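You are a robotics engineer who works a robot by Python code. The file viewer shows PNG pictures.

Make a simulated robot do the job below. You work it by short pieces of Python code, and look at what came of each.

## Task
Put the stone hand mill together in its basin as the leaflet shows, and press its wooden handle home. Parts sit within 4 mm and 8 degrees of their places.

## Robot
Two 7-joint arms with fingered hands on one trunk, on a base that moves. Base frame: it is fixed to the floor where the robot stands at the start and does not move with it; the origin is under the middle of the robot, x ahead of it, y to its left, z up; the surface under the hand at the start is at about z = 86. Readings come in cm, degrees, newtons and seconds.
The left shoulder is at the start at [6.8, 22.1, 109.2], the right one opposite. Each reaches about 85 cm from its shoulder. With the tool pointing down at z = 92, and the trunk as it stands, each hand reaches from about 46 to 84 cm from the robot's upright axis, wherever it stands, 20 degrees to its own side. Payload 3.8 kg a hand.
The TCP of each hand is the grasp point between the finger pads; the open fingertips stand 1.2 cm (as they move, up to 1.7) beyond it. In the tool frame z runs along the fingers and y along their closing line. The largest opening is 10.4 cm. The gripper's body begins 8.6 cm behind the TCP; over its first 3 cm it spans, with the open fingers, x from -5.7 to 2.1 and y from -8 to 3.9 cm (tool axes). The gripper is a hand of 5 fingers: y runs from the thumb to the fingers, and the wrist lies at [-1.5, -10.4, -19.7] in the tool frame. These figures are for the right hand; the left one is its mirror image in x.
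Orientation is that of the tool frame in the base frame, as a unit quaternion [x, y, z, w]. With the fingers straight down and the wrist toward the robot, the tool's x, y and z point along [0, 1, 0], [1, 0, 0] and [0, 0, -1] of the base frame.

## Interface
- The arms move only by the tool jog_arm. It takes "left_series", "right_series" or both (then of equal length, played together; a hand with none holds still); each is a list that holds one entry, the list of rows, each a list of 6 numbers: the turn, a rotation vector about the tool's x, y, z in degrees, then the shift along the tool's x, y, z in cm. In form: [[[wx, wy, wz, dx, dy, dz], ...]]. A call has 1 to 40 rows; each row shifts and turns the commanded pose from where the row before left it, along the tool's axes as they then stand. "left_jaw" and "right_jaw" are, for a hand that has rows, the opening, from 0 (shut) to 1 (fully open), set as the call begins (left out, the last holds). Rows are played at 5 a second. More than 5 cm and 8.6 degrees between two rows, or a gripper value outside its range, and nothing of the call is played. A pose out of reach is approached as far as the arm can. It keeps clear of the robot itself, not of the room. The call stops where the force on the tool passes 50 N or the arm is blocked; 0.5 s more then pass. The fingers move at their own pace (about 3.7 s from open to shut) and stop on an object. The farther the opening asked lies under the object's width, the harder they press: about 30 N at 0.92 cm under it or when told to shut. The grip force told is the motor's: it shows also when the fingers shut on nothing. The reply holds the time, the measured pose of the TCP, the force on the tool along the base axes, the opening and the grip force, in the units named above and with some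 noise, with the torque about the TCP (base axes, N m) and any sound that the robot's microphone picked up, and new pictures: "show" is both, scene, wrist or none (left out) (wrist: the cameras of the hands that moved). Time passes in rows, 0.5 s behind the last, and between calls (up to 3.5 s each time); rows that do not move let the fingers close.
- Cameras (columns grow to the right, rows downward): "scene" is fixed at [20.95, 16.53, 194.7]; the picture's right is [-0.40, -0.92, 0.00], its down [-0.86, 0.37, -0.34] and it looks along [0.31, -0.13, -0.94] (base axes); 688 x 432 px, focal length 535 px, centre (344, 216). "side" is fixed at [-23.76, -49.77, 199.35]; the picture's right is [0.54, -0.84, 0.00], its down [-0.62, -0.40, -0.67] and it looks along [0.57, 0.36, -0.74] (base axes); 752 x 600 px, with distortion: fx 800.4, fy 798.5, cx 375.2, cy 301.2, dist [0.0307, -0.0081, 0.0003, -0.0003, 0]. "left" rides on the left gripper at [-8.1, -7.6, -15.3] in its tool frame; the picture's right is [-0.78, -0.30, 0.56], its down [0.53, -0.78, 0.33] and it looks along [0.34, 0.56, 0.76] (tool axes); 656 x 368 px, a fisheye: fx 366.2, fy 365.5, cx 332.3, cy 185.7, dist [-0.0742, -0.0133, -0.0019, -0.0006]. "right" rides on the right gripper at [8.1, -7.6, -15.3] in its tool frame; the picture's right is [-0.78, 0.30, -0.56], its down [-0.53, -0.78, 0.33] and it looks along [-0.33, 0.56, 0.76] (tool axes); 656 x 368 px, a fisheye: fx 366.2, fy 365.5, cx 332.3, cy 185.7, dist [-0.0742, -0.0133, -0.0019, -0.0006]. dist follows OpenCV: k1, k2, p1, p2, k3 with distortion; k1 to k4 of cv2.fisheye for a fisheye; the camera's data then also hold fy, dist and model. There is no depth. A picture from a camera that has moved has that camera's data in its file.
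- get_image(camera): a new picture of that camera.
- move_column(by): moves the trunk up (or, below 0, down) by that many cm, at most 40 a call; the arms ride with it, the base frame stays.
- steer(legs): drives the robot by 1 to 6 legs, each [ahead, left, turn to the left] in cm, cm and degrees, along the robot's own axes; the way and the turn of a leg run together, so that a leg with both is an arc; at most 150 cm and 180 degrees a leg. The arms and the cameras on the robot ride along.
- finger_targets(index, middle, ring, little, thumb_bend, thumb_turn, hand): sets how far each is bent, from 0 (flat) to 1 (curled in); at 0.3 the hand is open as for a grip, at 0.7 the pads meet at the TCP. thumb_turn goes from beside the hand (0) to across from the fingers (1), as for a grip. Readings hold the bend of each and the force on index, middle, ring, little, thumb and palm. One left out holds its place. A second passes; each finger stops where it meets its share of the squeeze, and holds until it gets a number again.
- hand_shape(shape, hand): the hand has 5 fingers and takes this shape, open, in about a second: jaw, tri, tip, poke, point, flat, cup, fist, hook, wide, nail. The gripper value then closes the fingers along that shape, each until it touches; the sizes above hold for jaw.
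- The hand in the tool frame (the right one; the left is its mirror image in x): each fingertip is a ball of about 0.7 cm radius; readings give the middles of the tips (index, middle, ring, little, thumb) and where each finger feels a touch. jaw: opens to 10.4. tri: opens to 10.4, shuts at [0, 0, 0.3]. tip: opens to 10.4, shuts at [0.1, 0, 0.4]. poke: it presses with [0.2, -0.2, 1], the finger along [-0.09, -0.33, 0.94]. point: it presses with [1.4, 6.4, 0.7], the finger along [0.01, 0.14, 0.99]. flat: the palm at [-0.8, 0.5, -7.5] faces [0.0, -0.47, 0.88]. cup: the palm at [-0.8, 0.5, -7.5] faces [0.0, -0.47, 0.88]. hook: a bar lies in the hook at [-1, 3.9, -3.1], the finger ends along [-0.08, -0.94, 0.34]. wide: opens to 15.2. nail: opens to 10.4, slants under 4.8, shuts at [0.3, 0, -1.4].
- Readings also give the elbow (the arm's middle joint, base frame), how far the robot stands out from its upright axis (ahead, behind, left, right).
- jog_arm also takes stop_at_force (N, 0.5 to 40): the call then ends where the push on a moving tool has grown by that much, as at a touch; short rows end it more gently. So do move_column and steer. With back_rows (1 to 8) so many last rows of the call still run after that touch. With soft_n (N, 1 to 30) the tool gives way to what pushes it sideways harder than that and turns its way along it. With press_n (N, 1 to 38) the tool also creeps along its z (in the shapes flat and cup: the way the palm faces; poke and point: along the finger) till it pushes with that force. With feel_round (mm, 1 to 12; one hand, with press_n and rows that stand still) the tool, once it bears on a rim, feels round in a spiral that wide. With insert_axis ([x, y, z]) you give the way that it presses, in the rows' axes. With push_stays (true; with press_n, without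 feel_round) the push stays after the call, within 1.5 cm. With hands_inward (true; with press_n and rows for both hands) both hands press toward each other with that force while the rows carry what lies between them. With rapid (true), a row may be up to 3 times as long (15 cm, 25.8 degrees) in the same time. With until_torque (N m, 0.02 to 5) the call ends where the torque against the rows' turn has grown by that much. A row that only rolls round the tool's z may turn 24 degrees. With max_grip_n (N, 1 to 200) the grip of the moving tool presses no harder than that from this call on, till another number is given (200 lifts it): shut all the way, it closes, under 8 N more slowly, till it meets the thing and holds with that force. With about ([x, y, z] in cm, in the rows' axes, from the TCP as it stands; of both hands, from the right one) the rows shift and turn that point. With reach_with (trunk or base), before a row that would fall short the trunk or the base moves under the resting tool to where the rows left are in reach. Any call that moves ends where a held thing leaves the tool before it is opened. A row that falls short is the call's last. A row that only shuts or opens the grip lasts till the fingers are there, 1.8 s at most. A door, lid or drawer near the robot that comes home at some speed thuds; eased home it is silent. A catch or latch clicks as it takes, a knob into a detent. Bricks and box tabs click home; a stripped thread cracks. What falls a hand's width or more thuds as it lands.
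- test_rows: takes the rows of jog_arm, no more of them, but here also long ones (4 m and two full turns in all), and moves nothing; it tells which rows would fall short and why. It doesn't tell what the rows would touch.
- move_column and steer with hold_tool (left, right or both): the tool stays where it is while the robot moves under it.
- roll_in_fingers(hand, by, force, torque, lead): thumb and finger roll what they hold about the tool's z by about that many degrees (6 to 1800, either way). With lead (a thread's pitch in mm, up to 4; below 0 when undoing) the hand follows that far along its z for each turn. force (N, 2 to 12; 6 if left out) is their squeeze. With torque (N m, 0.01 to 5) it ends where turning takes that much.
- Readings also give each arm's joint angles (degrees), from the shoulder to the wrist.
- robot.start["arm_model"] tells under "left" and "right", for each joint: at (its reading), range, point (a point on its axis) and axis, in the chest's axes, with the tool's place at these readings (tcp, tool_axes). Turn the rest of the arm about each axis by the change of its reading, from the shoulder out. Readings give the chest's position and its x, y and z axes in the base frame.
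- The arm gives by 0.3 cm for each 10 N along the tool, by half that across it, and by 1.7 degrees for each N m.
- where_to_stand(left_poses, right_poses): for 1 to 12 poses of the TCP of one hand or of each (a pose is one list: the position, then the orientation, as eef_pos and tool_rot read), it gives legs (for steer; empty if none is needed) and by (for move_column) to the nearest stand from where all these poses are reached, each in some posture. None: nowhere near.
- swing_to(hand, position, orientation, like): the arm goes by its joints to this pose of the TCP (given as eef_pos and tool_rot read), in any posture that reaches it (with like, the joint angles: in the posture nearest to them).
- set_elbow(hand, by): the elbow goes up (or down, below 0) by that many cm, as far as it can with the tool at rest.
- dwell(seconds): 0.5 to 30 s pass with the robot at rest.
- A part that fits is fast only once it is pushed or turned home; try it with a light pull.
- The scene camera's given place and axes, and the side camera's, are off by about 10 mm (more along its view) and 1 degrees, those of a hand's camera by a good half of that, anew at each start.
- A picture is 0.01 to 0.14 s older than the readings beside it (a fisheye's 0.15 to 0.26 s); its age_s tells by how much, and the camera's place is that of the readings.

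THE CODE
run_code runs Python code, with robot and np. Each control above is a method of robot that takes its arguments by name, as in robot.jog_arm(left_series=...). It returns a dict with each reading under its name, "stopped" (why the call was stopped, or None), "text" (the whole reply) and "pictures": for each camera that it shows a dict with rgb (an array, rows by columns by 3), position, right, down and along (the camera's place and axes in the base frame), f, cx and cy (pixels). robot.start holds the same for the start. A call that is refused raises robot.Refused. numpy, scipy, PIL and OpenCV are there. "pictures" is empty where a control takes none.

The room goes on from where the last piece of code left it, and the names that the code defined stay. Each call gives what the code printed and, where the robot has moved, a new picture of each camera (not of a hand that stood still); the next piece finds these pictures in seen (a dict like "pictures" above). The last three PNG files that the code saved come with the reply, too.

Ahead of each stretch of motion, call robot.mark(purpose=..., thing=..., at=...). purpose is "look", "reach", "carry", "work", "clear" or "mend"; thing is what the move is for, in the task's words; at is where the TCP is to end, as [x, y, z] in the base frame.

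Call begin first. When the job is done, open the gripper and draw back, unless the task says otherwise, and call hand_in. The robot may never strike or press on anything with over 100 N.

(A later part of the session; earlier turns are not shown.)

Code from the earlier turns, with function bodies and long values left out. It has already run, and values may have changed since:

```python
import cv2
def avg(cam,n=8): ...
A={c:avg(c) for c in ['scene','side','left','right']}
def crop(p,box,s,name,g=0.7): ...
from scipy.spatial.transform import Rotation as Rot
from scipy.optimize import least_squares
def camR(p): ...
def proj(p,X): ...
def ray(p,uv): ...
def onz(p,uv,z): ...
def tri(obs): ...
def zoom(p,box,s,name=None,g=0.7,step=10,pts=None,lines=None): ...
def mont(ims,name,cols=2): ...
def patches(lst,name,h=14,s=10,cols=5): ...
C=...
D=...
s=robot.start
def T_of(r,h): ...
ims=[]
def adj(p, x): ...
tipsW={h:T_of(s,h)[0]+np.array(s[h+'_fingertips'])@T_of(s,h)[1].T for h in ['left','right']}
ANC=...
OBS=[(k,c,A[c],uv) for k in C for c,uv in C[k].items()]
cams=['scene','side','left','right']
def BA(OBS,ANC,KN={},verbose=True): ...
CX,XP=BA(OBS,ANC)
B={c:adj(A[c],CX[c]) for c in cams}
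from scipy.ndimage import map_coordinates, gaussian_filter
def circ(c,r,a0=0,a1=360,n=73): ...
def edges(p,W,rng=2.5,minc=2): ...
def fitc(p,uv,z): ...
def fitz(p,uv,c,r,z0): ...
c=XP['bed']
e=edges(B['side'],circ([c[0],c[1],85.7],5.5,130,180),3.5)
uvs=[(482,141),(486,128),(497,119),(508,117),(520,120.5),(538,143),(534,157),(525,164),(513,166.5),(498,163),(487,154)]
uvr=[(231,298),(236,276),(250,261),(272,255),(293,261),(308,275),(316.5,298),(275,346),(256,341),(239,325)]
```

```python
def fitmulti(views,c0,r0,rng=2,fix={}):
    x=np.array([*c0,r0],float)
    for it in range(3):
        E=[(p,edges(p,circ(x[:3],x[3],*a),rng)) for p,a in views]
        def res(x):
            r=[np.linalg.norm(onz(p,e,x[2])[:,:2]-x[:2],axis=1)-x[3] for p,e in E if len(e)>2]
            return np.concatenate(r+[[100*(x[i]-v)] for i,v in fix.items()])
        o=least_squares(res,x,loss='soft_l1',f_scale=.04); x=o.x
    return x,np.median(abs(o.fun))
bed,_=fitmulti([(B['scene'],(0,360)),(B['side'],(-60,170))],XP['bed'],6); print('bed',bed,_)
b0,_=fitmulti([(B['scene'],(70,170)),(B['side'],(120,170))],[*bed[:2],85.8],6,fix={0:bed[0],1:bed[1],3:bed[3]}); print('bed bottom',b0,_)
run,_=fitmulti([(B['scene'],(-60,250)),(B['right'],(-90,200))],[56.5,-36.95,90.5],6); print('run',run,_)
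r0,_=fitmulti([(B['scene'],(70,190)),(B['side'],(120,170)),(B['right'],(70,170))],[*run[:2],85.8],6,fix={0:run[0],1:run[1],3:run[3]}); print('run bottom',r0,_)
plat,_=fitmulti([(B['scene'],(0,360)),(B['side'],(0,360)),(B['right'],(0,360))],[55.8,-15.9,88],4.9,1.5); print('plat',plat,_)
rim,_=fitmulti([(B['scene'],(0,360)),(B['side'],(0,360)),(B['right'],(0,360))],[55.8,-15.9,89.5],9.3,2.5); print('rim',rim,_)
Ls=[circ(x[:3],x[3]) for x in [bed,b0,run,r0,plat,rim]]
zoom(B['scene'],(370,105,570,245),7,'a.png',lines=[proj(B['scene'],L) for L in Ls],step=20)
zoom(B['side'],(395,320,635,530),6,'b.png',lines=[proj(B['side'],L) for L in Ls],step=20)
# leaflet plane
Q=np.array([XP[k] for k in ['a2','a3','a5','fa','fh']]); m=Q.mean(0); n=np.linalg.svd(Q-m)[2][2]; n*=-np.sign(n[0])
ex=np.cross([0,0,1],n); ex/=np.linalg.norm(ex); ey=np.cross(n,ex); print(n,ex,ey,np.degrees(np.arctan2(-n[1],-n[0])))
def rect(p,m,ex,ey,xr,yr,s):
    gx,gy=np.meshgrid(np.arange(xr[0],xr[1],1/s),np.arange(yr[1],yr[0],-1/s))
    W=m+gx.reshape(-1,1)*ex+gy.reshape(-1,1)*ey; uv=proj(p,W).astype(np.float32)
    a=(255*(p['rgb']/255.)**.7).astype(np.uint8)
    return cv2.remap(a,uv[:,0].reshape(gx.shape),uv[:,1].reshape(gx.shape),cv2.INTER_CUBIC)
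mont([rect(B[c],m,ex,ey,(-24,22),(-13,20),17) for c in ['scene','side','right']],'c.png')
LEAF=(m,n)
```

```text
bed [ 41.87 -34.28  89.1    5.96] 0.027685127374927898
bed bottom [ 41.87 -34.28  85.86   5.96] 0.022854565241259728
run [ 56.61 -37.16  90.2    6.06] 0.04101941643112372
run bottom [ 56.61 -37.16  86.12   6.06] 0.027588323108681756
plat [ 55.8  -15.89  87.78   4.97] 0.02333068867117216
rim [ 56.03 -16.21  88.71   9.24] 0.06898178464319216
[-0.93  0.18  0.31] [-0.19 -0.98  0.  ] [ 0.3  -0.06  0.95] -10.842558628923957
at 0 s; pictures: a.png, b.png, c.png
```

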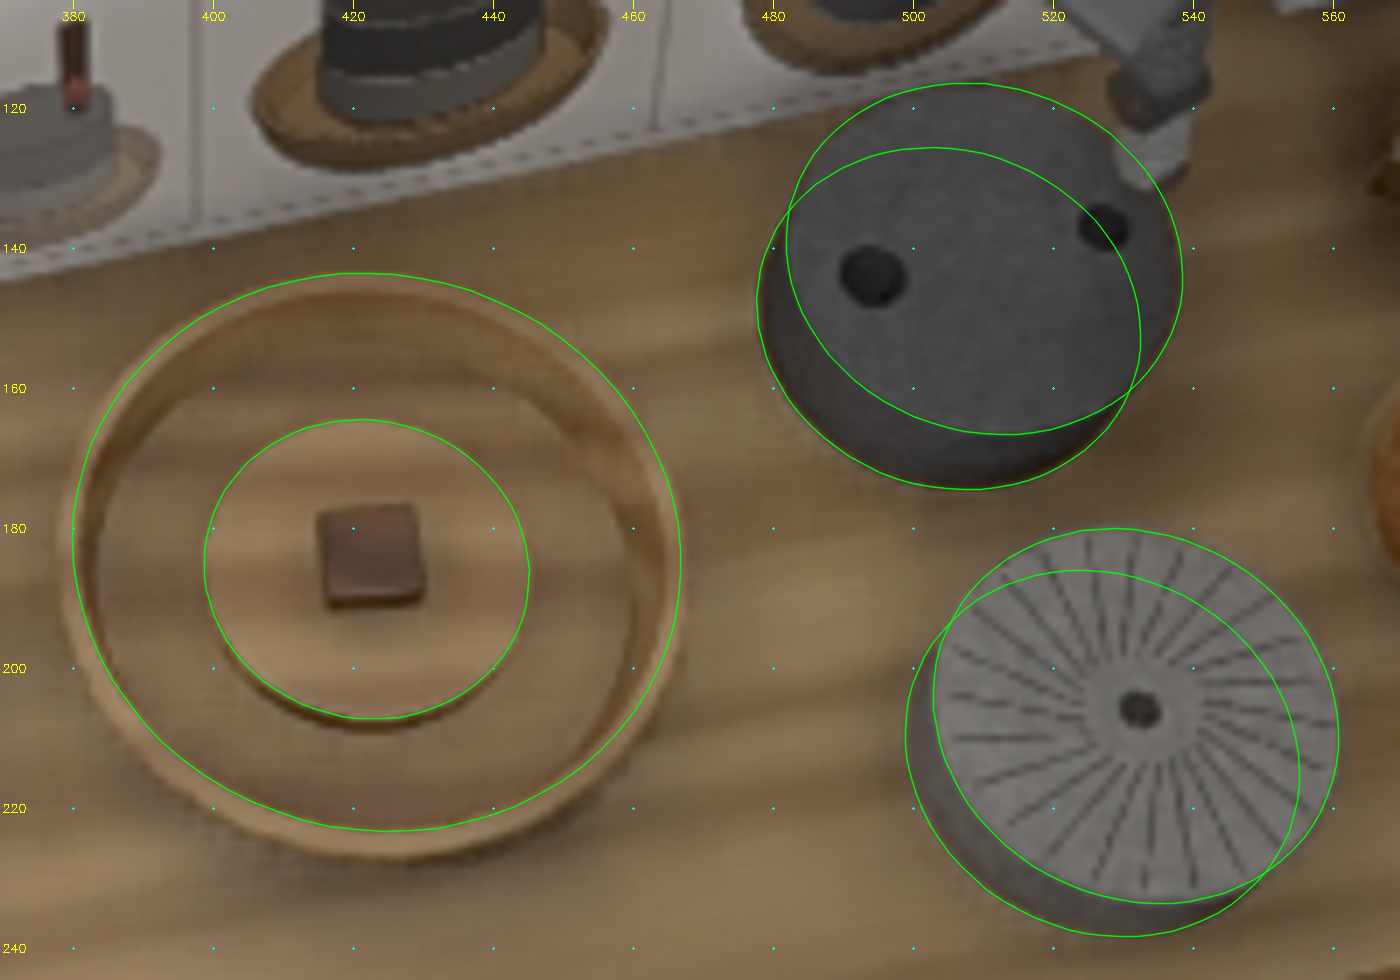

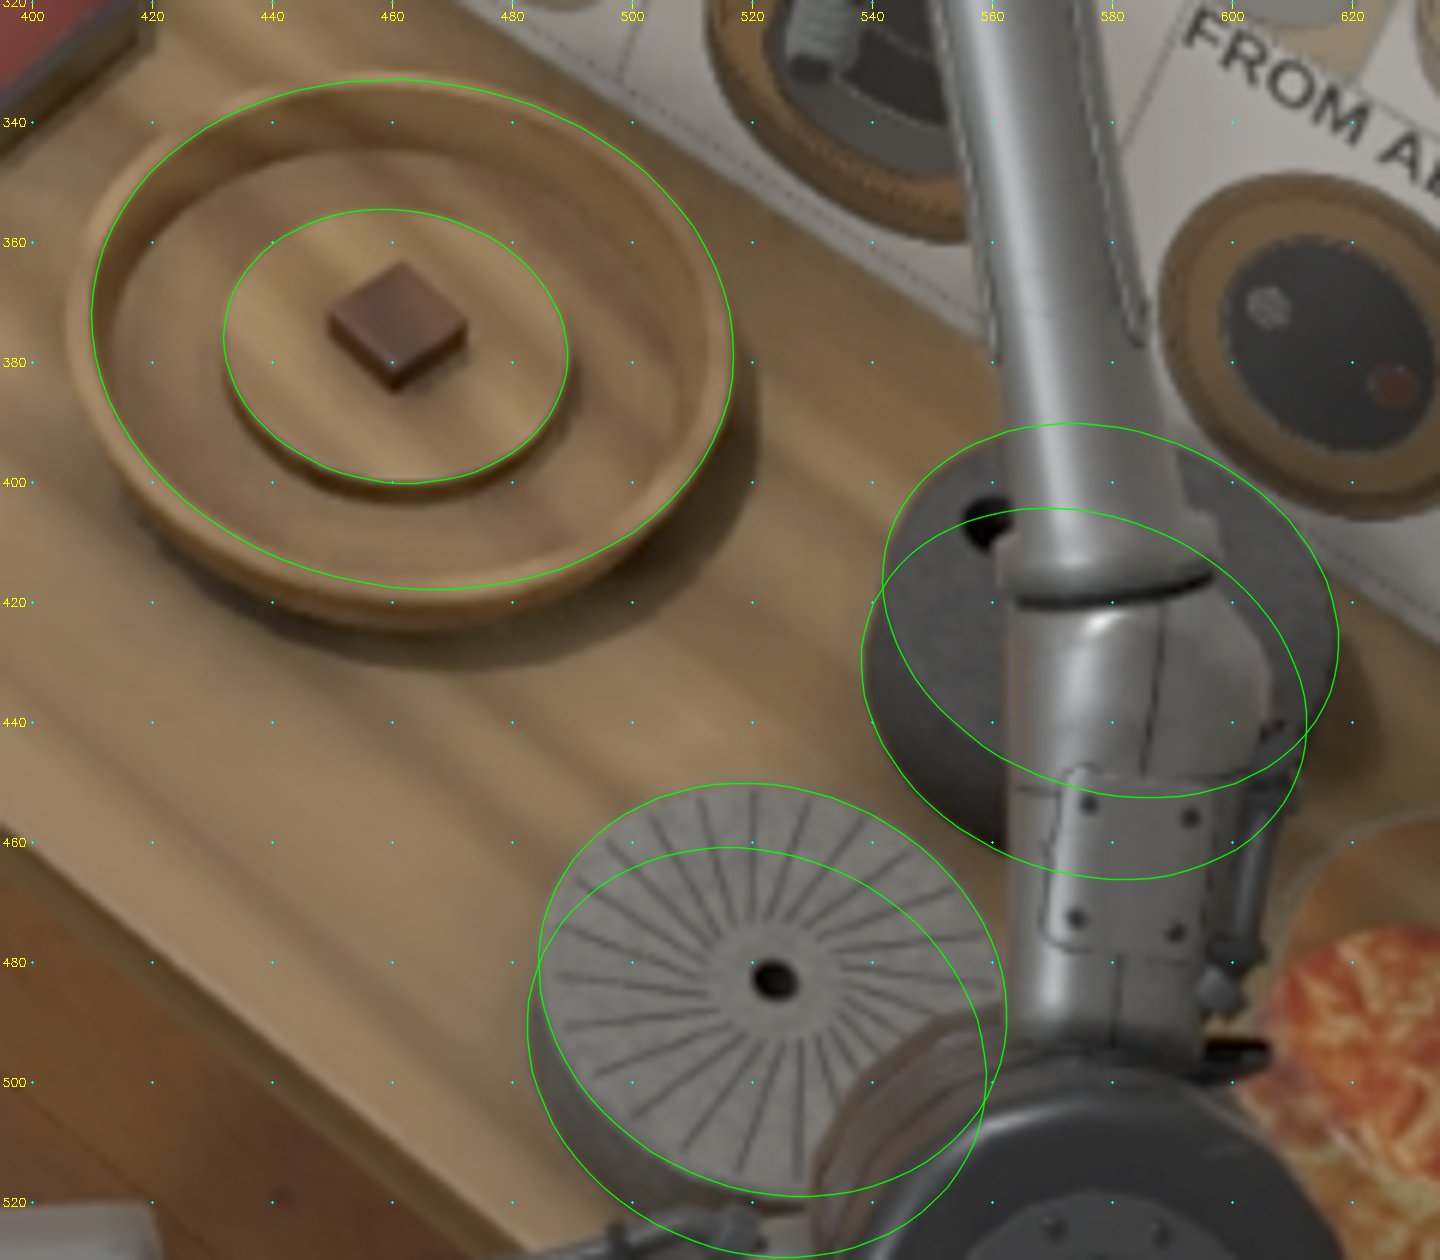

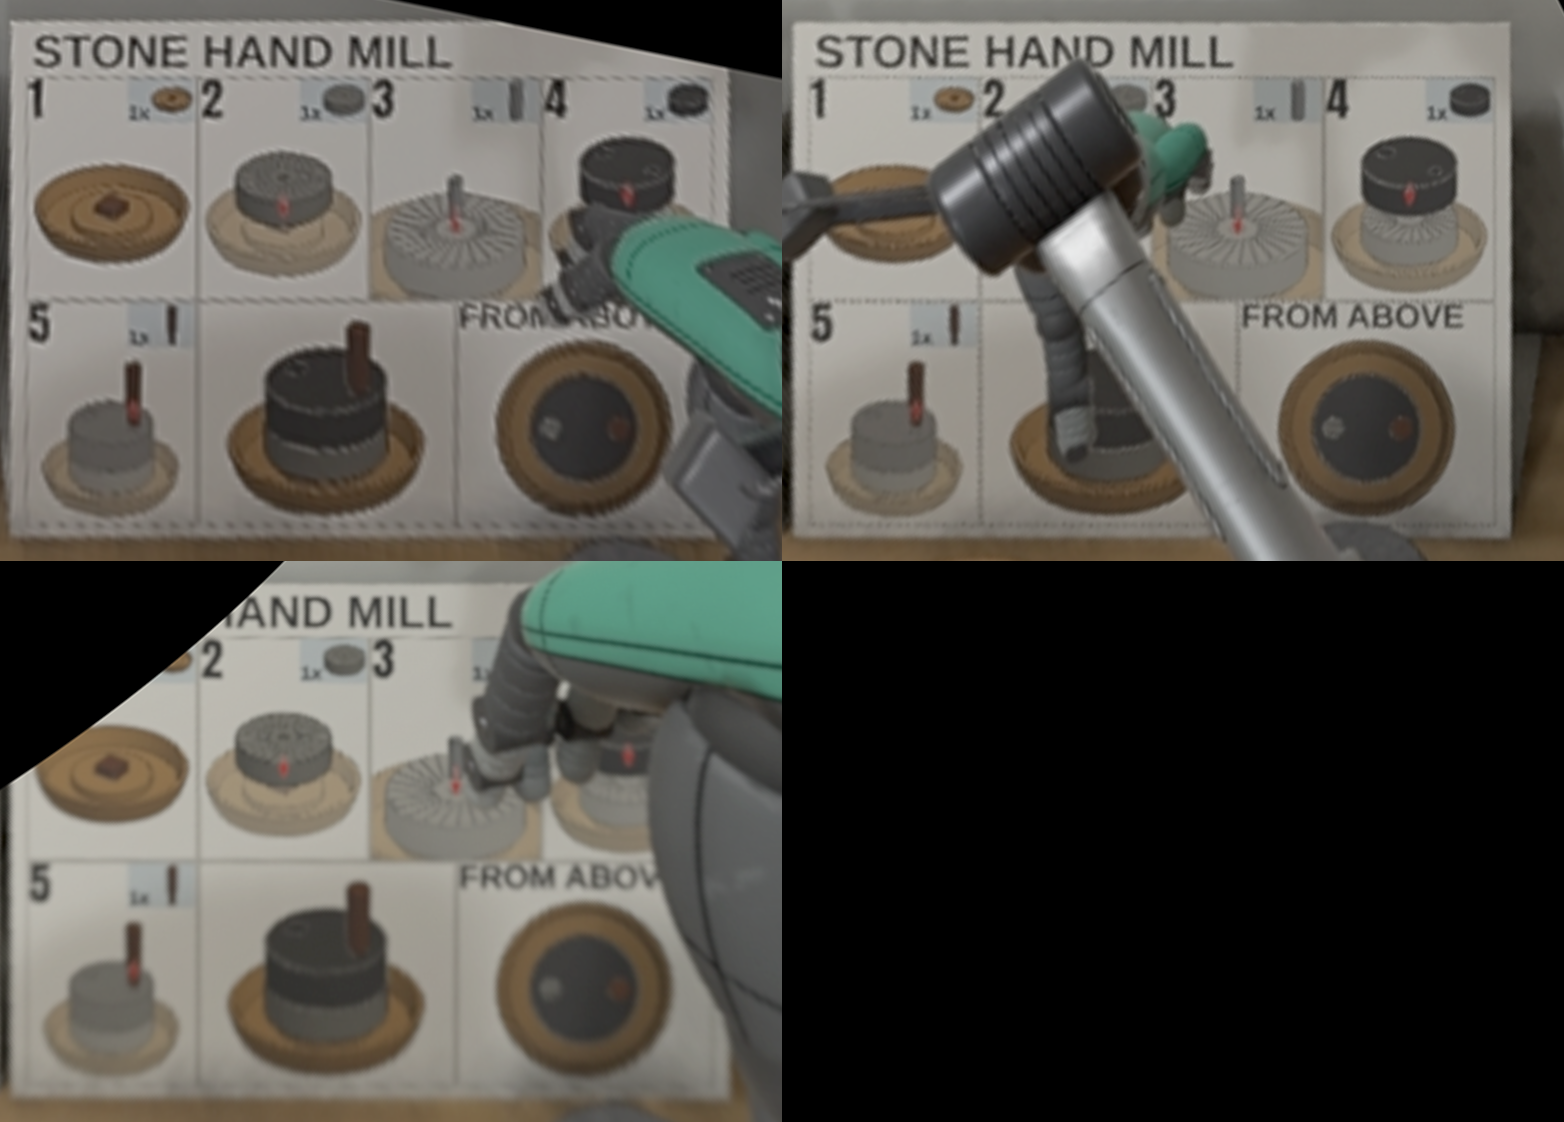

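```python
def top(p,c,r,s): return rect(p,np.array(c,float),np.array([0,-1.,0]),np.array([1.,0,0]),(-r,r),(-r,r),s)
ims=[top(B[c],bed[:3],7,45) for c in ['scene','side']]
m,n=LEAF
ims+= [rect(B['side'],m,ex,ey,(-2.5,8),(1,11.5),60), rect(B['right'],m,ex,ey,(-22.5,-12),(2.5,13),60)]
mont(ims,'a.png')
for cam in ['scene','side']:
  for r in [2.5,3,3.5,4,4.5,5]:
    W=circ(bed[:3],r,0,360,721)[:-1]; uv=proj(B[cam],W); v=map_coordinates(B[cam]['rgbf'].mean(2),[uv[:,1],uv[:,0]],order=3)
    a=np.radians(np.arange(720)/2); k=np.ones(720,bool) if cam=='scene' else (a<np.radians(170))|(a>np.radians(320))
    v=(v-gaussian_filter(v,20,mode='wrap'))*k; F=np.fft.rfft(-v); N=np.argmax(abs(F[10:40]))+10
    print(cam,r,N,round(np.degrees(-np.angle(F[N]))/N%(360/N),1))
# jar
jt=[(606,465),(622,456),(645,454),(668,462),(684,478),(690,498),(683,517),(663,526),(635,521)]
for z in [98,100,102]: print(z,fitc(B['side'],jt,z))
print('jar bottom',fitc(B['scene'],[(565,172),(568,186),(578,196),(592,199),(605,194)],85.9))
print('block',onz(B['scene'],[(148.3,270.5),(163.5,257),(134,224.5),(119,237.5)],87.7),onz(B['scene'],[(151,272.7),(166,259.7)],85.9))
print('block corner',tri([(B['scene'],(148.3,270.6)),(B['side'],(219,234.3))]),tri([(B['scene'],(151,272.7)),(B['side'],(220.3,241))]))
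print('handle base',tri([(B['scene'],(147.8,255.2)),(B['side'],(232,226.5))]))
zoom(B['scene'],(540,90,688,240),7,'b.png',step=20)
```

```text
scene 2.5 25 6.8
scene 3 23 2.3
scene 3.5 24 5.5
scene 4 24 3.9
scene 4.5 24 2.7
scene 5 24 1.9
side 2.5 24 8.4
side 3 24 6.0
side 3.5 24 4.3
side 4 24 3.0
side 4.5 24 2.0
side 5 24 1.1
98 [ 45.32 -50.56   5.78]
100 [ 43.97 -50.53   5.66]
102 [ 42.61 -50.51   5.55]
jar bottom [ 43.31 -50.27   4.92]
block [[61.62 43.52 87.7 ]
 [63.11 39.82 87.7 ]
 [72.46 43.44 87.7 ]
 [70.95 47.13 87.7 ]] [[61.64 43.61 85.9 ]
 [63.05 39.91 85.9 ]]
block corner (array([61.59, 43.5 , 87.77]), [array([ 0. , -0.1]), array([-0.1,  0. ])]) (array([61.71, 43.65, 85.72]), [array([ 0. , -0.1]), array([-0.1,  0. ])])
handle base (array([64.7 , 42.61, 87.98]), [array([ 0. , -0.1]), array([-0.1,  0. ])])
at 0 s; pictures: a.png, b.png
```

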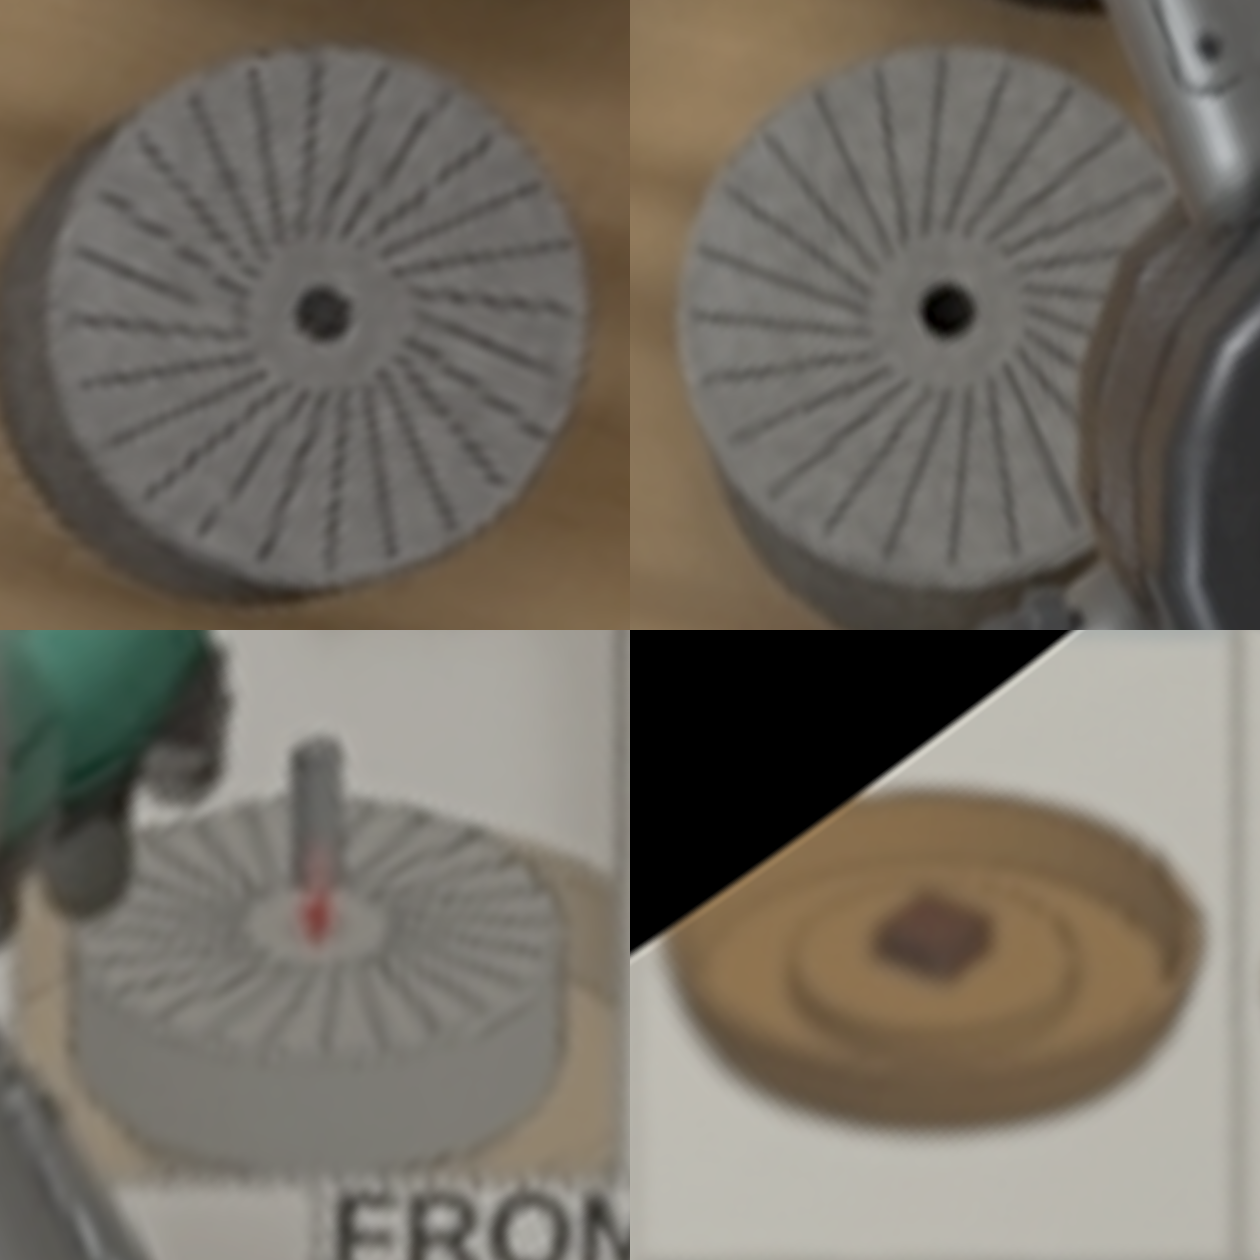

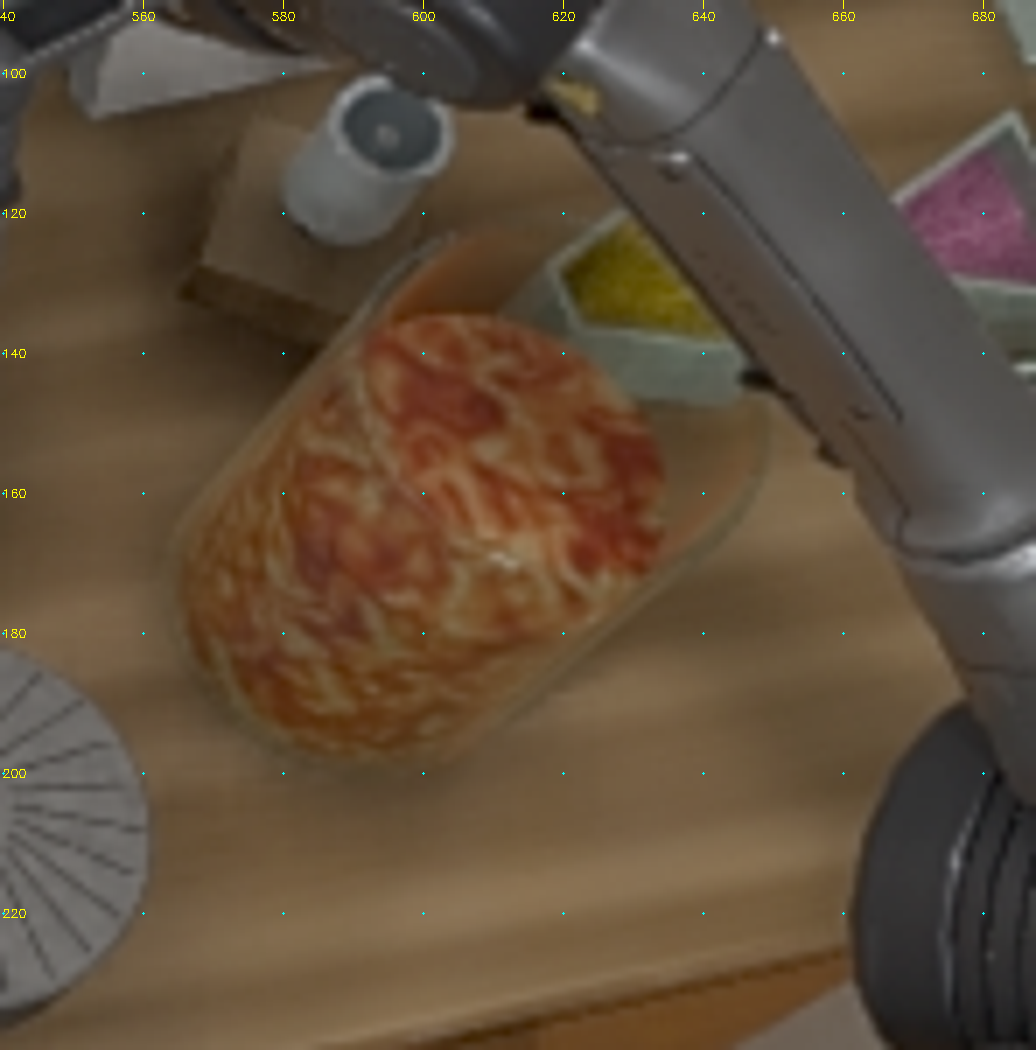

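```python
from scipy.spatial.transform import Slerp
R0=np.array([[0,1,0],[1,0,0],[0,0,-1.]]).T
def Rz(a): return Rot.from_euler('z',a,degrees=True).as_matrix()
def RT(yaw,tilt=0): return Rz(yaw)@R0@Rot.from_euler('x',tilt,degrees=True).as_matrix()
ST={'r':robot.start}
def cur(h): return T_of(ST['r'],h)
def yawof(R): return np.degrees(np.arctan2(R[1,1],R[0,1]))
def plan(h,wps,R1=None,v=3.0,w=6.0,rad=5,start=None,n=None,rspan=(0,1),ease=True):
    p0,Ra=start or cur(h); R1=Ra if R1 is None else R1
    P=[p0]+[np.array(x,float) for x in wps]; pts=[P[0]]
    for i in range(1,len(P)-1):
        a,b,c=P[i-1:i+2]; la,lc=np.linalg.norm(a-b),np.linalg.norm(c-b)
        ra=min(rad,la*.5); rc=min(rad,lc*.5); s_=b+(a-b)/la*ra; e=b+(c-b)/lc*rc
        for t in np.linspace(0,1,12): pts.append((1-t)**2*s_+2*t*(1-t)*b+t*t*e)
    pts.append(P[-1]); pts=np.array(pts); L=np.r_[0,np.cumsum(np.linalg.norm(np.diff(pts,axis=0),axis=1))]
    rv=Rot.from_matrix(Ra.T@R1).as_rotvec(); ang=np.degrees(np.linalg.norm(rv))
    if n is None: n=int(np.ceil(max(L[-1]/v,ang/w/(rspan[1]-rspan[0]),1)))+(2 if ease else 0)
    sp=np.ones(n)
    if ease: sp=np.minimum(1,np.minimum(np.arange(1,n+1),np.arange(n,0,-1))/3)
    u=np.cumsum(sp)/sp.sum(); out=[]
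    for t in u:
        p=np.array([np.interp(t*L[-1],L,pts[:,k]) for k in range(3)]); tr=np.clip((t-rspan[0])/(rspan[1]-rspan[0]),0,1)
        out.append((p,Ra@Rot.from_rotvec(rv*tr).as_matrix()))
    return [(p0,Ra)]+out
def rows(poses):
    out=[]
    for (p,R),(q,S) in zip(poses[:-1],poses[1:]):
        out.append([float(x) for x in np.r_[np.degrees(Rot.from_matrix(R.T@S).as_rotvec()),R.T@(q-p)]])
    return out
def show(r,hs):
    print('t',r['clock'],'stopped:',r['stopped'])
    for h in hs:
        p,R=T_of(r,h); print(h,p,'yaw %.1f'%yawof(R),'z',R[:,2].round(3).tolist(),'F',r[h+'_ft_force'],'T',r[h+'_wrist_torque'],'w',r[h+'_width'],'g',r[h+'_grip_force'],'ff',r[h+'_finger forces'])
    known=set(robot.start.keys())
    for k in r:
        if k not in known: print('  ',k,r[k])
def jog(h,rw,jaw=None,**kw):
    a={h+'_series':[rw]}
    if jaw is not None: a[h+'_jaw']=jaw
    r=robot.jog_arm(**a,**kw); ST['r']=r; show(r,[h]); return r
def test(h,poses): return robot.test_rows(**{h+'_series':[rows(poses)]})['text']
for yaw in [-20,0,15,30,45]:
    ps=[cur('right')]+[(np.array(p,float),RT(y)) for p,y in [((41.9,-34,95),yaw),((41.9,-34,87.6),yaw),((41.9,-34,95),yaw),((55.8,-15.5,95),yaw-8),((55.8,-15.5,89.6),yaw-8),((55.8,-15.5,89.6),yaw-50),((55.8,-15.5,89.6),yaw+40),((56.6,-37,88.5),yaw),((55.8,-15.5,97),yaw-6)]]
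    print(yaw,test('right',ps))
for yaw in [-25,-40,-60]:
    ps=[cur('left')]+[(np.array(p,float),RT(y)) for p,y in [((69.4,44.5,102),yaw),((69.4,44.5,89),yaw),((64.7,42.6,94),yaw),((55.8,-15.9,105),yaw),((55.8,-15.9,92),yaw),((54.8,-19.7,101),yaw)]]
    print(yaw,test('left',ps))
print('bottle',tri([(B['scene'],(55.5,276)),(B['side'],(165,163.5))]))
```

```text
-20 every row is in reach
right fingertips at the last pose, as now bent (base frame): [[61.2, -17.4, 96.8], [60.6, -19.0, 96.7], [59.8, -20.5, 97.1], [59.0, -21.8, 99.0], [50.4, -12.8, 97.0]]
0 every row is in reach
right fingertips at the last pose, as now bent (base frame): [[61.6, -15.5, 96.8], [61.5, -17.2, 96.7], [61.3, -18.8, 97.1], [61.0, -20.3, 99.0], [49.9, -14.8, 97.0]]
15 right hand would fall short: row 7, 8 (row 7: joint 7 at its end (1 is at the shoulder); short by 0.1 cm and 13.0 degrees; another posture of the arm reaches the last pose; with reach_with the robot looks for a place from which the rows are in reach)
right fingertips at the last pose, as now bent (base frame): [[61.4, -13.9, 96.8], [61.7, -15.6, 96.7], [62.0, -17.3, 97.1], [62.1, -18.8, 99.0], [49.9, -16.4, 97.0]]
30 right hand would fall short: row 1, 2, 3, 4, 7, 8, 9 (row 1: joint 7 at its end (1 is at the shoulder); short by 6.0 cm and 7.0 degrees; another posture of the arm reaches the last pose; with reach_with the robot looks for a place from which the rows are in reach)
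right fingertips at the last pose, as now bent (base frame): [[60.8, -12.5, 96.8], [61.6, -14.0, 96.7], [62.3, -15.6, 97.1], [62.7, -17.1, 99.0], [50.4, -17.8, 97.0]]
45 right hand would fall short: row 1, 2, 3, 4, 7, 8, 9 (row 1: joint 7 at its end (1 is at the shoulder); short by 11.1 cm and 20.0 degrees; another posture of the arm reaches the last pose; with reach_with the robot looks for a place from which the rows are in reach)
right fingertips at the last pose, as now bent (base frame): [[59.9, -11.3, 96.8], [61.0, -12.6, 96.7], [62.1, -13.9, 97.1], [62.9, -15.2, 99.0], [51.2, -19.2, 97.0]]
-25 every row is in reach
left fingertips at the last pose, as now bent (base frame): [[59.9, -22.7, 100.7], [60.7, -21.2, 100.6], [61.5, -19.7, 101.0], [61.8, -18.2, 102.9], [49.5, -17.2, 100.8]]
-40 left hand would fall short: row 1, 2 (row 1: the arm is stretched; short by 2.0 cm and 2.0 degrees; another posture of the arm reaches the last pose; with reach_with the robot looks for a place from which the rows are in reach)
left fingertips at the last pose, as now bent (base frame): [[58.9, -23.9, 100.7], [60.1, -22.6, 100.6], [61.3, -21.4, 101.0], [62.0, -20.0, 102.9], [50.4, -15.9, 100.8]]
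-60 left hand would fall short: row 1, 2, 3 (row 1: the arm is stretched; short by 5.1 cm and 9.0 degrees; another posture of the arm reaches the last pose; with reach_with the robot looks for a place from which the rows are in reach)
left fingertips at the last pose, as now bent (base frame): [[57.3, -25.0, 100.7], [58.8, -24.2, 100.6], [60.3, -23.5, 101.0], [61.4, -22.5, 102.9], [51.9, -14.6, 100.8]]
bottle (array([62.74, 56.07, 99.97]), [array([-0.,  0.]), array([ 0., -0.])])
at 0 s; pictures: scene, side
```

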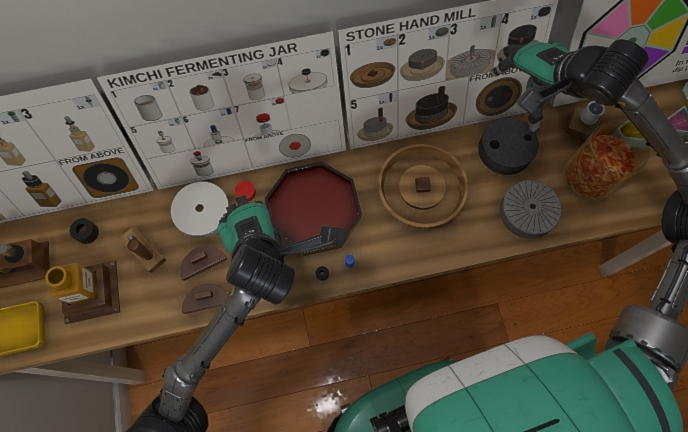

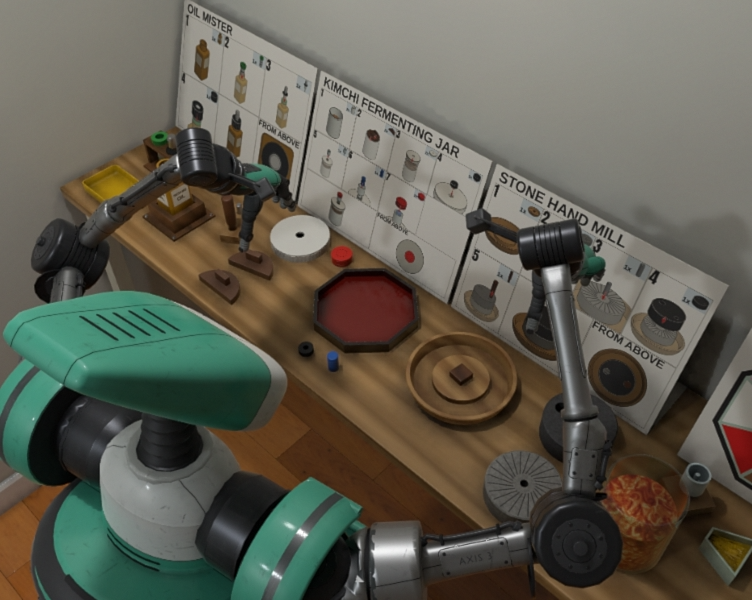

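```python
Rb=RT(-12)
g_bed=np.array([bed[0],bed[1],87.5])+Rb@[0.6,0,0]
robot.mark(purpose='reach',thing='grooved lower stone',at=g_bed.tolist())
r=robot.hand_shape(shape='wide',hand='right'); ST['r']=r; print(r['right_fingertips'],r['right_width'])
ps=plan('right',[g_bed+[0,0,14],g_bed+[0,0,6.5]],Rb,v=3)
r=jog('right',rows(ps),jaw=0.885); print(r['text'])
```

```text
[[0.64, 8.08, -1.29], [-1.09, 8.22, -1.26], [-2.86, 8.06, -1.38], [-4.51, 7.4, -3.21], [-0.14, -8.33, -1.34]] 14.99
t 3.9 stopped: None
right [ 42.1  -33.73  94.14] yaw -11.9 z [-0.007, 0.002, -1.0] F [0.4, 0.3, 0.3] T [-0.03, 0.0, 0.02] w 13.44 g 0.1 ff [0.0, 0.0, 0.1, 0.0, 0.0, 0.1]
   right joints allow a turn about the tool's z of [50.0, -30.0]
clock: 3.9
left_eef_pos: [49.02, 18.34, 112.05]
left_tool_rot: [0.708, 0.707, 0.0, 0.0]
left_ft_force: [0.3, 0.2, -0.2]
left_wrist_torque: [-0.02, 0.02, -0.01]
left_width: 10.39
left_grip_force: 0.0
left_shape: jaw
left_bend: [0.3, 0.3, 0.3, 0.3, 0.3, 0.97]
left_finger forces: [0.1, 0.0, 0.0, 0.0, 0.1, 0.0]
left_fingertips: [[-0.6, 5.77, 0.34], [1.16, 5.96, 0.39], [2.82, 5.98, -0.06], [4.34, 5.7, -1.84], [-0.03, -5.82, 0.12]]
left_joint angles: [97.8, 47.3, -43.8, 113.7, 69.7, -111.9, 51.4]
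left_elbow: [28.3, 42.04, 109.86]
right_eef_pos: [42.1, -33.73, 94.14]
right_tool_rot: [0.776, 0.63, -0.002, -0.003]
right_ft_force: [0.4, 0.3, 0.3]
right_wrist_torque: [-0.03, 0.0, 0.02]
right_width: 13.44
right_grip_force: 0.1
right_shape: wide
right_bend: [0.21, 0.21, 0.19, 0.11, 0.0, 1.0]
right_finger forces: [0.0, 0.0, 0.1, 0.0, 0.0, 0.1]
right_fingertips: [[0.62, 7.46, -0.73], [-1.08, 7.41, -0.63], [-2.78, 7.45, -0.83], [-4.48, 7.11, -2.96], [0.03, -7.49, -0.76]]
right_joint angles: [90.7, 100.7, -69.4, 139.1, -110.5, 72.0, -125.6]
right_elbow: [4.15, -51.17, 110.75]
right joints allow a turn about the tool's z of: [50.0, -30.0]
trunk travel left (down, up): [-17.6, 28.0]
robot x, y, heading: [0.33, -0.1, -0.3]
stands out: [56.6, 31.9, 50.1, 58.3]
chest position: [3.08, -0.01, 109.97]
chest axes: [[0.9788, 0.0, -0.2046], [0.0, 1.0, 0.0], [0.2046, 0.0, 0.9788]]
at 4 s; pictures: scene, right, side
```

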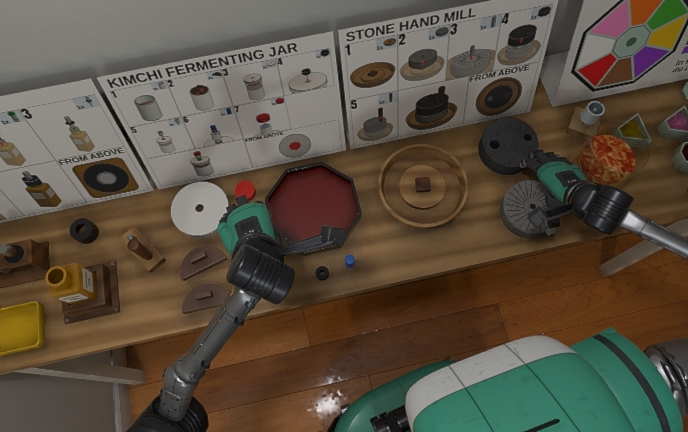

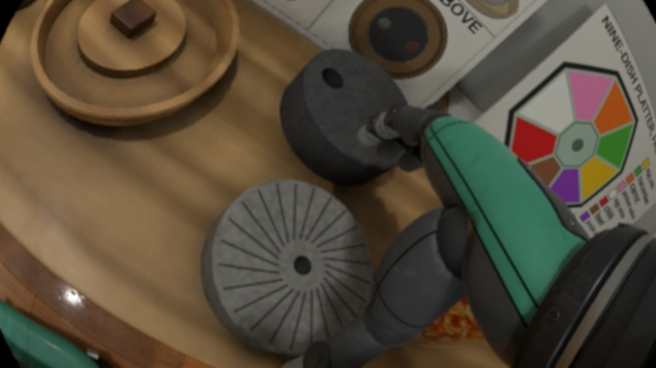

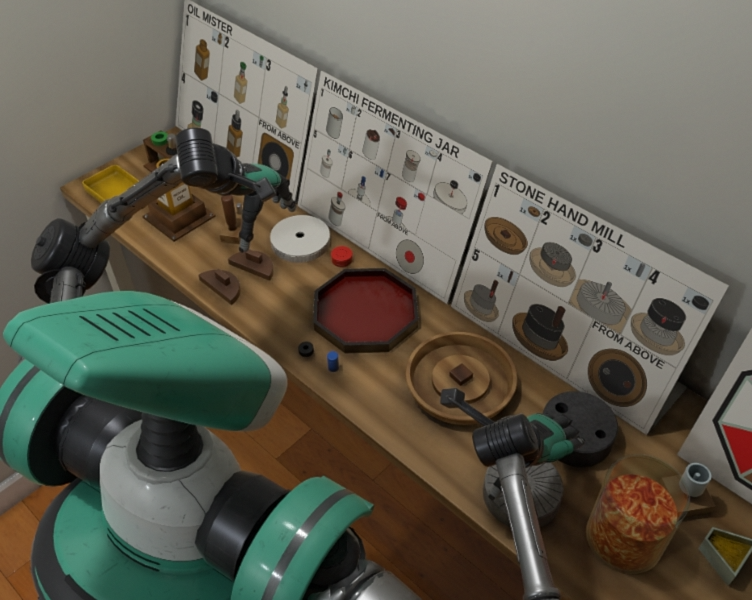

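```python
def avg(cam,n=8):
    ps=[robot.get_image(camera=cam)['pictures'][cam] for i in range(n)]
    p=dict(ps[-1]); p['rgbf']=np.mean([q['rgb'].astype(float) for q in ps],0); p['rgb']=np.clip(p['rgbf']+.5,0,255).astype(np.uint8)
    for k in ['position','right','down','along']: p[k]=np.mean([q[k] for q in ps],0)
    p['sd']=np.std([q['position'] for q in ps],0)
    return p
A1={c:avg(c) for c in ['right','side','scene']}; print(A1['right']['position'],A1['right']['sd'],seen['right']['position'])
def blob(p,uv,h=8,dark=True):
    u,v=int(round(uv[0])),int(round(uv[1])); a=p.get('rgbf',p['rgb'])[v-h:v+h+1,u-h:u+h+1].mean(2); a=cv2.resize(a,None,fx=5,fy=5,interpolation=cv2.INTER_CUBIC)
    if not dark: a=-a
    bg=np.median(np.r_[a[0],a[-1],a[:,0],a[:,-1]]); t=(bg+np.percentile(a,8))/2
    n,lab,st,ce=cv2.connectedComponentsWithStats((a<t).astype(np.uint8)); i=lab[lab.shape[0]//2,lab.shape[1]//2] or 1+st[1:,4].argmax()
    return (ce[i]+.5)/5-.5+[u-h,v-h]
B1={c:adj(A1[c],CX[c]) for c in A1}
lst=[]
for k in ['ten','bed','feed','fa','fh']:
    uv=proj(B1['right'],XP[k])[0]; print(k,uv); lst.append((A1['right'],uv))
patches(lst,'a.png',h=24,s=9,cols=3)
print(blob(A1['right'],(302,265),16),blob(A1['right'],(332,78),17),blob(A1['side'],(560,407),8),blob(A1['side'],(599,433),7),blob(A1['scene'],(527,137),6),blob(A1['scene'],(494,144),7))
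print(blob(A1['right'],(578,145),11),blob(A1['scene'],(632,40),5))
```

```text
[ 36.15 -24.14 109.34] [0. 0. 0.] [ 36.15 -24.14 109.34]
ten [131.39  12.59]
bed [300.39 263.61]
feed [330.64  75.68]
fa [381.27  22.34]
fh [410.24  46.16]
[301.99 264.86] [332.06  77.92] [560.9  407.43] [599.99 433.6 ] [527.14 137.04] [494.21 144.1 ]
[577.27 144.76] [631.03  41.22]
at 4 s; pictures: a.png
```

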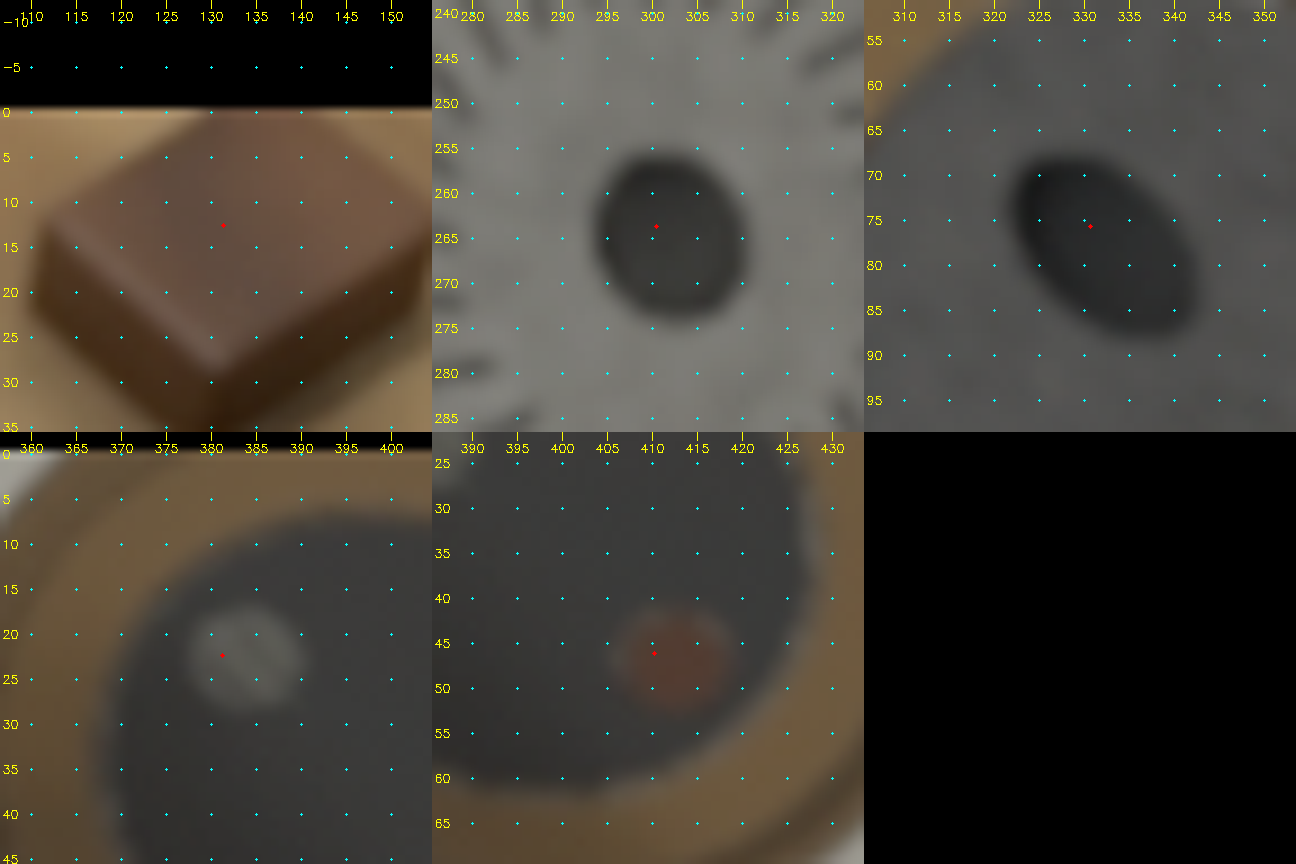

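```python
OBS+=[('bed','right',A1['right'],(301.99,264.86)),('feed','right',A1['right'],(332.06,77.6)),('fa','right',A1['right'],(384,22.7)),('fh','right',A1['right'],(412.3,47)),('ten','right',A1['right'],(133.2,11.8)),
('feed','side',A1['side'],(560.9,407.43)),('hh','side',A1['side'],(599.99,433.6)),('hh','scene',A1['scene'],(527.14,137.04)),('oct','right',A1['right'],(577.27,144.76)),('oct','scene',A1['scene'],(631.03,41.22))]
CX,XP=BA(OBS,ANC,verbose=False); print(CX); print({k:XP[k] for k in ['bed','ten','feed','hh','pin','hdl']})
g_bed=np.array([XP['bed'][0],XP['bed'][1],87.35])+Rb@[0.6,0,0]
ps=plan('right',[g_bed],Rb,v=1.0)
r=jog('right',rows(ps),stop_at_force=6)
if not r['stopped']:
    r=jog('right',[[0]*6]*5,jaw=0.0); print(r['right_fingertips'],r['right_bend'])
```

```text
{'scene': array([-0.  ,  0.01, -0.01,  0.25,  0.31,  0.91]), 'side': array([-0.  ,  0.  , -0.  , -0.21, -0.91,  0.25]), 'left': array([ 0.01, -0.  ,  0.  , -0.12,  0.34,  0.48]), 'right': array([ 0.01, -0.  , -0.  ,  0.13,  0.18, -0.89])}
{'bed': array([ 41.7 , -34.41,  89.59]), 'ten': array([ 55.58, -15.99,  89.32]), 'feed': array([ 57.09, -33.67,  90.64]), 'hh': array([ 55.72, -40.97,  90.65]), 'pin': array([69.04, 44.22, 89.7 ]), 'hdl': array([64.47, 42.44, 95.86])}
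t 7.1 stopped: None
right [ 41.65 -33.69  87.29] yaw -12.0 z [-0.002, -0.001, -1.0] F [-0.1, -0.4, 0.1] T [0.01, 0.01, -0.01] w 13.44 g 0.1 ff [0.0, 0.0, 0.0, 0.0, 0.0, 0.0]
   right joints allow a turn about the tool's z of [310.0, -30.0]
t 11.7 stopped: None
right [ 41.61 -33.32  87.34] yaw -11.9 z [0.001, -0.002, -1.0] F [2.9, 7.7, -0.2] T [-0.09, -0.06, 0.0] w 1.02 g 29.8 ff [0.0, 4.5, 0.0, 0.0, 4.6, 0.0]
   left_mean force [-0.04, -0.13, 0.0]
   right_mean force [1.99, 1.69, 0.8]
   right_touch [None, [-1.49, 0.96, 0.19], None, None, [-0.96, -1.21, -2.03]]
   right joints allow a turn about the tool's z of [310.0, -30.0]
[[0.54, -0.05, 0.23], [-1.02, 1.21, 0.2], [-2.72, 4.46, 0.04], [-4.27, 5.25, -1.57], [-0.47, 0.2, -0.42]] [0.72, 0.68, 0.41, 0.36, 0.82, 1.0]
at 12 s; pictures: scene, right, side
```

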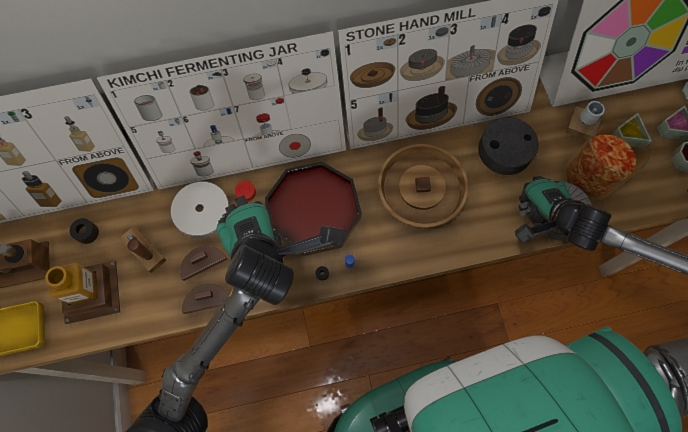

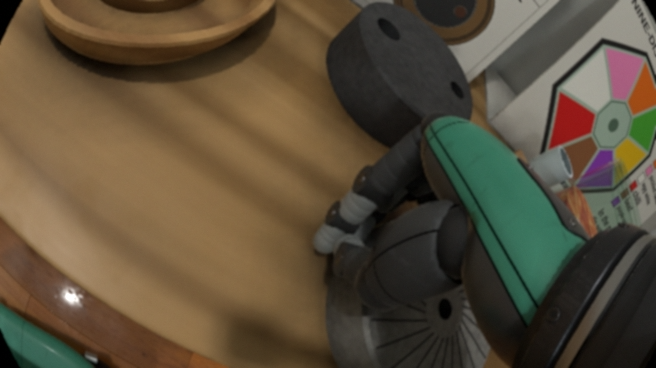

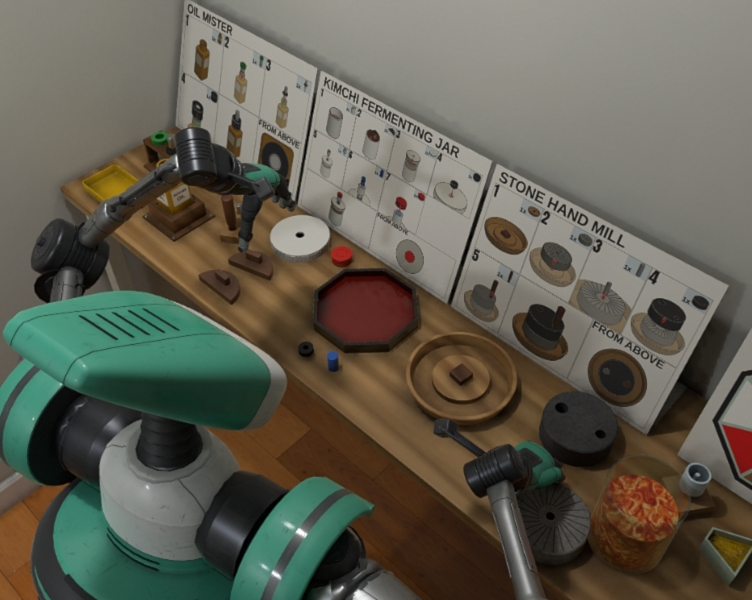

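```python
print(r['text'])
A2={c:avg(c) for c in ['right','side','scene']}
B2={c:adj(A2[c],CX[c]) for c in A2}
mont([zoom(A1['side'],(440,380,720,590),2.8,step=40),zoom(A2['side'],(440,380,720,590),2.8,step=40),zoom(A['scene'],(470,100,670,250),3.9,step=40),zoom(A2['scene'],(470,100,670,250),3.9,step=40)],'a.png')
zoom(A2['right'],(280,130,540,368),5,'b.png',step=40,g=.55)
u1=blob(A2['right'],(444,308),14);u2=blob(A2['side'],(550,516),7)
print(u1,u2,tri([(B2['right'],u1),(B2['side'],u2)]))
zoom(A2['side'],(490,430,620,580),8,'c.png',step=20,g=.55)
```

```text
clock: 11.7
left_eef_pos: [49.0, 18.44, 111.99]
left_tool_rot: [0.708, 0.707, -0.002, 0.0]
left_ft_force: [0.7, 0.7, -0.2]
left_mean force: [-0.04, -0.13, 0.0]
left_wrist_torque: [-0.02, -0.01, -0.01]
left_width: 10.39
left_grip_force: 0.0
left_shape: jaw
left_bend: [0.3, 0.3, 0.3, 0.3, 0.3, 0.97]
left_finger forces: [0.1, 0.0, 0.0, 0.0, 0.0, 0.0]
left_fingertips: [[-0.6, 5.77, 0.34], [1.16, 5.96, 0.39], [2.82, 5.98, -0.06], [4.34, 5.7, -1.84], [-0.03, -5.82, 0.12]]
left_joint angles: [98.0, 47.3, -43.7, 113.6, 69.8, -112.0, 51.4]
left_elbow: [28.0, 42.17, 109.87]
right_eef_pos: [41.61, -33.32, 87.34]
right_tool_rot: [0.777, 0.63, 0.0, 0.001]
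right_ft_force: [2.9, 7.7, -0.2]
right_mean force: [1.99, 1.69, 0.8]
right_wrist_torque: [-0.09, -0.06, 0.0]
right_width: 1.02
right_grip_force: 29.8
right_shape: wide
right_bend: [0.72, 0.68, 0.41, 0.36, 0.82, 1.0]
right_finger forces: [0.0, 4.5, 0.0, 0.0, 4.6, 0.0]
right_fingertips: [[0.54, -0.05, 0.23], [-1.02, 1.21, 0.2], [-2.72, 4.46, 0.04], [-4.27, 5.25, -1.57], [-0.47, 0.2, -0.42]]
right_touch: [-, [-1.49, 0.96, 0.19], -, -, [-0.96, -1.21, -2.03]]
right_joint angles: [85.5, 101.6, -79.5, 140.9, -124.3, 62.9, -118.9]
right_elbow: [4.35, -51.29, 110.88]
right joints allow a turn about the tool's z of: [310.0, -30.0]
trunk travel left (down, up): [-17.6, 28.0]
robot x, y, heading: [0.33, -0.1, -0.3]
stands out: [56.6, 31.9, 50.2, 58.0]
chest position: [3.05, 0.04, 110.02]
chest axes: [[0.9787, -0.0001, -0.2055], [-0.0001, 1.0, -0.001], [0.2055, 0.001, 0.9787]]
[444.48 308.6 ] [549.86 515.6 ] (array([ 38.89, -40.05,  89.61]), [array([-0.4,  0.6]), array([ 0.2, -0.2])])
at 12 s; pictures: a.png, b.png, c.png
```

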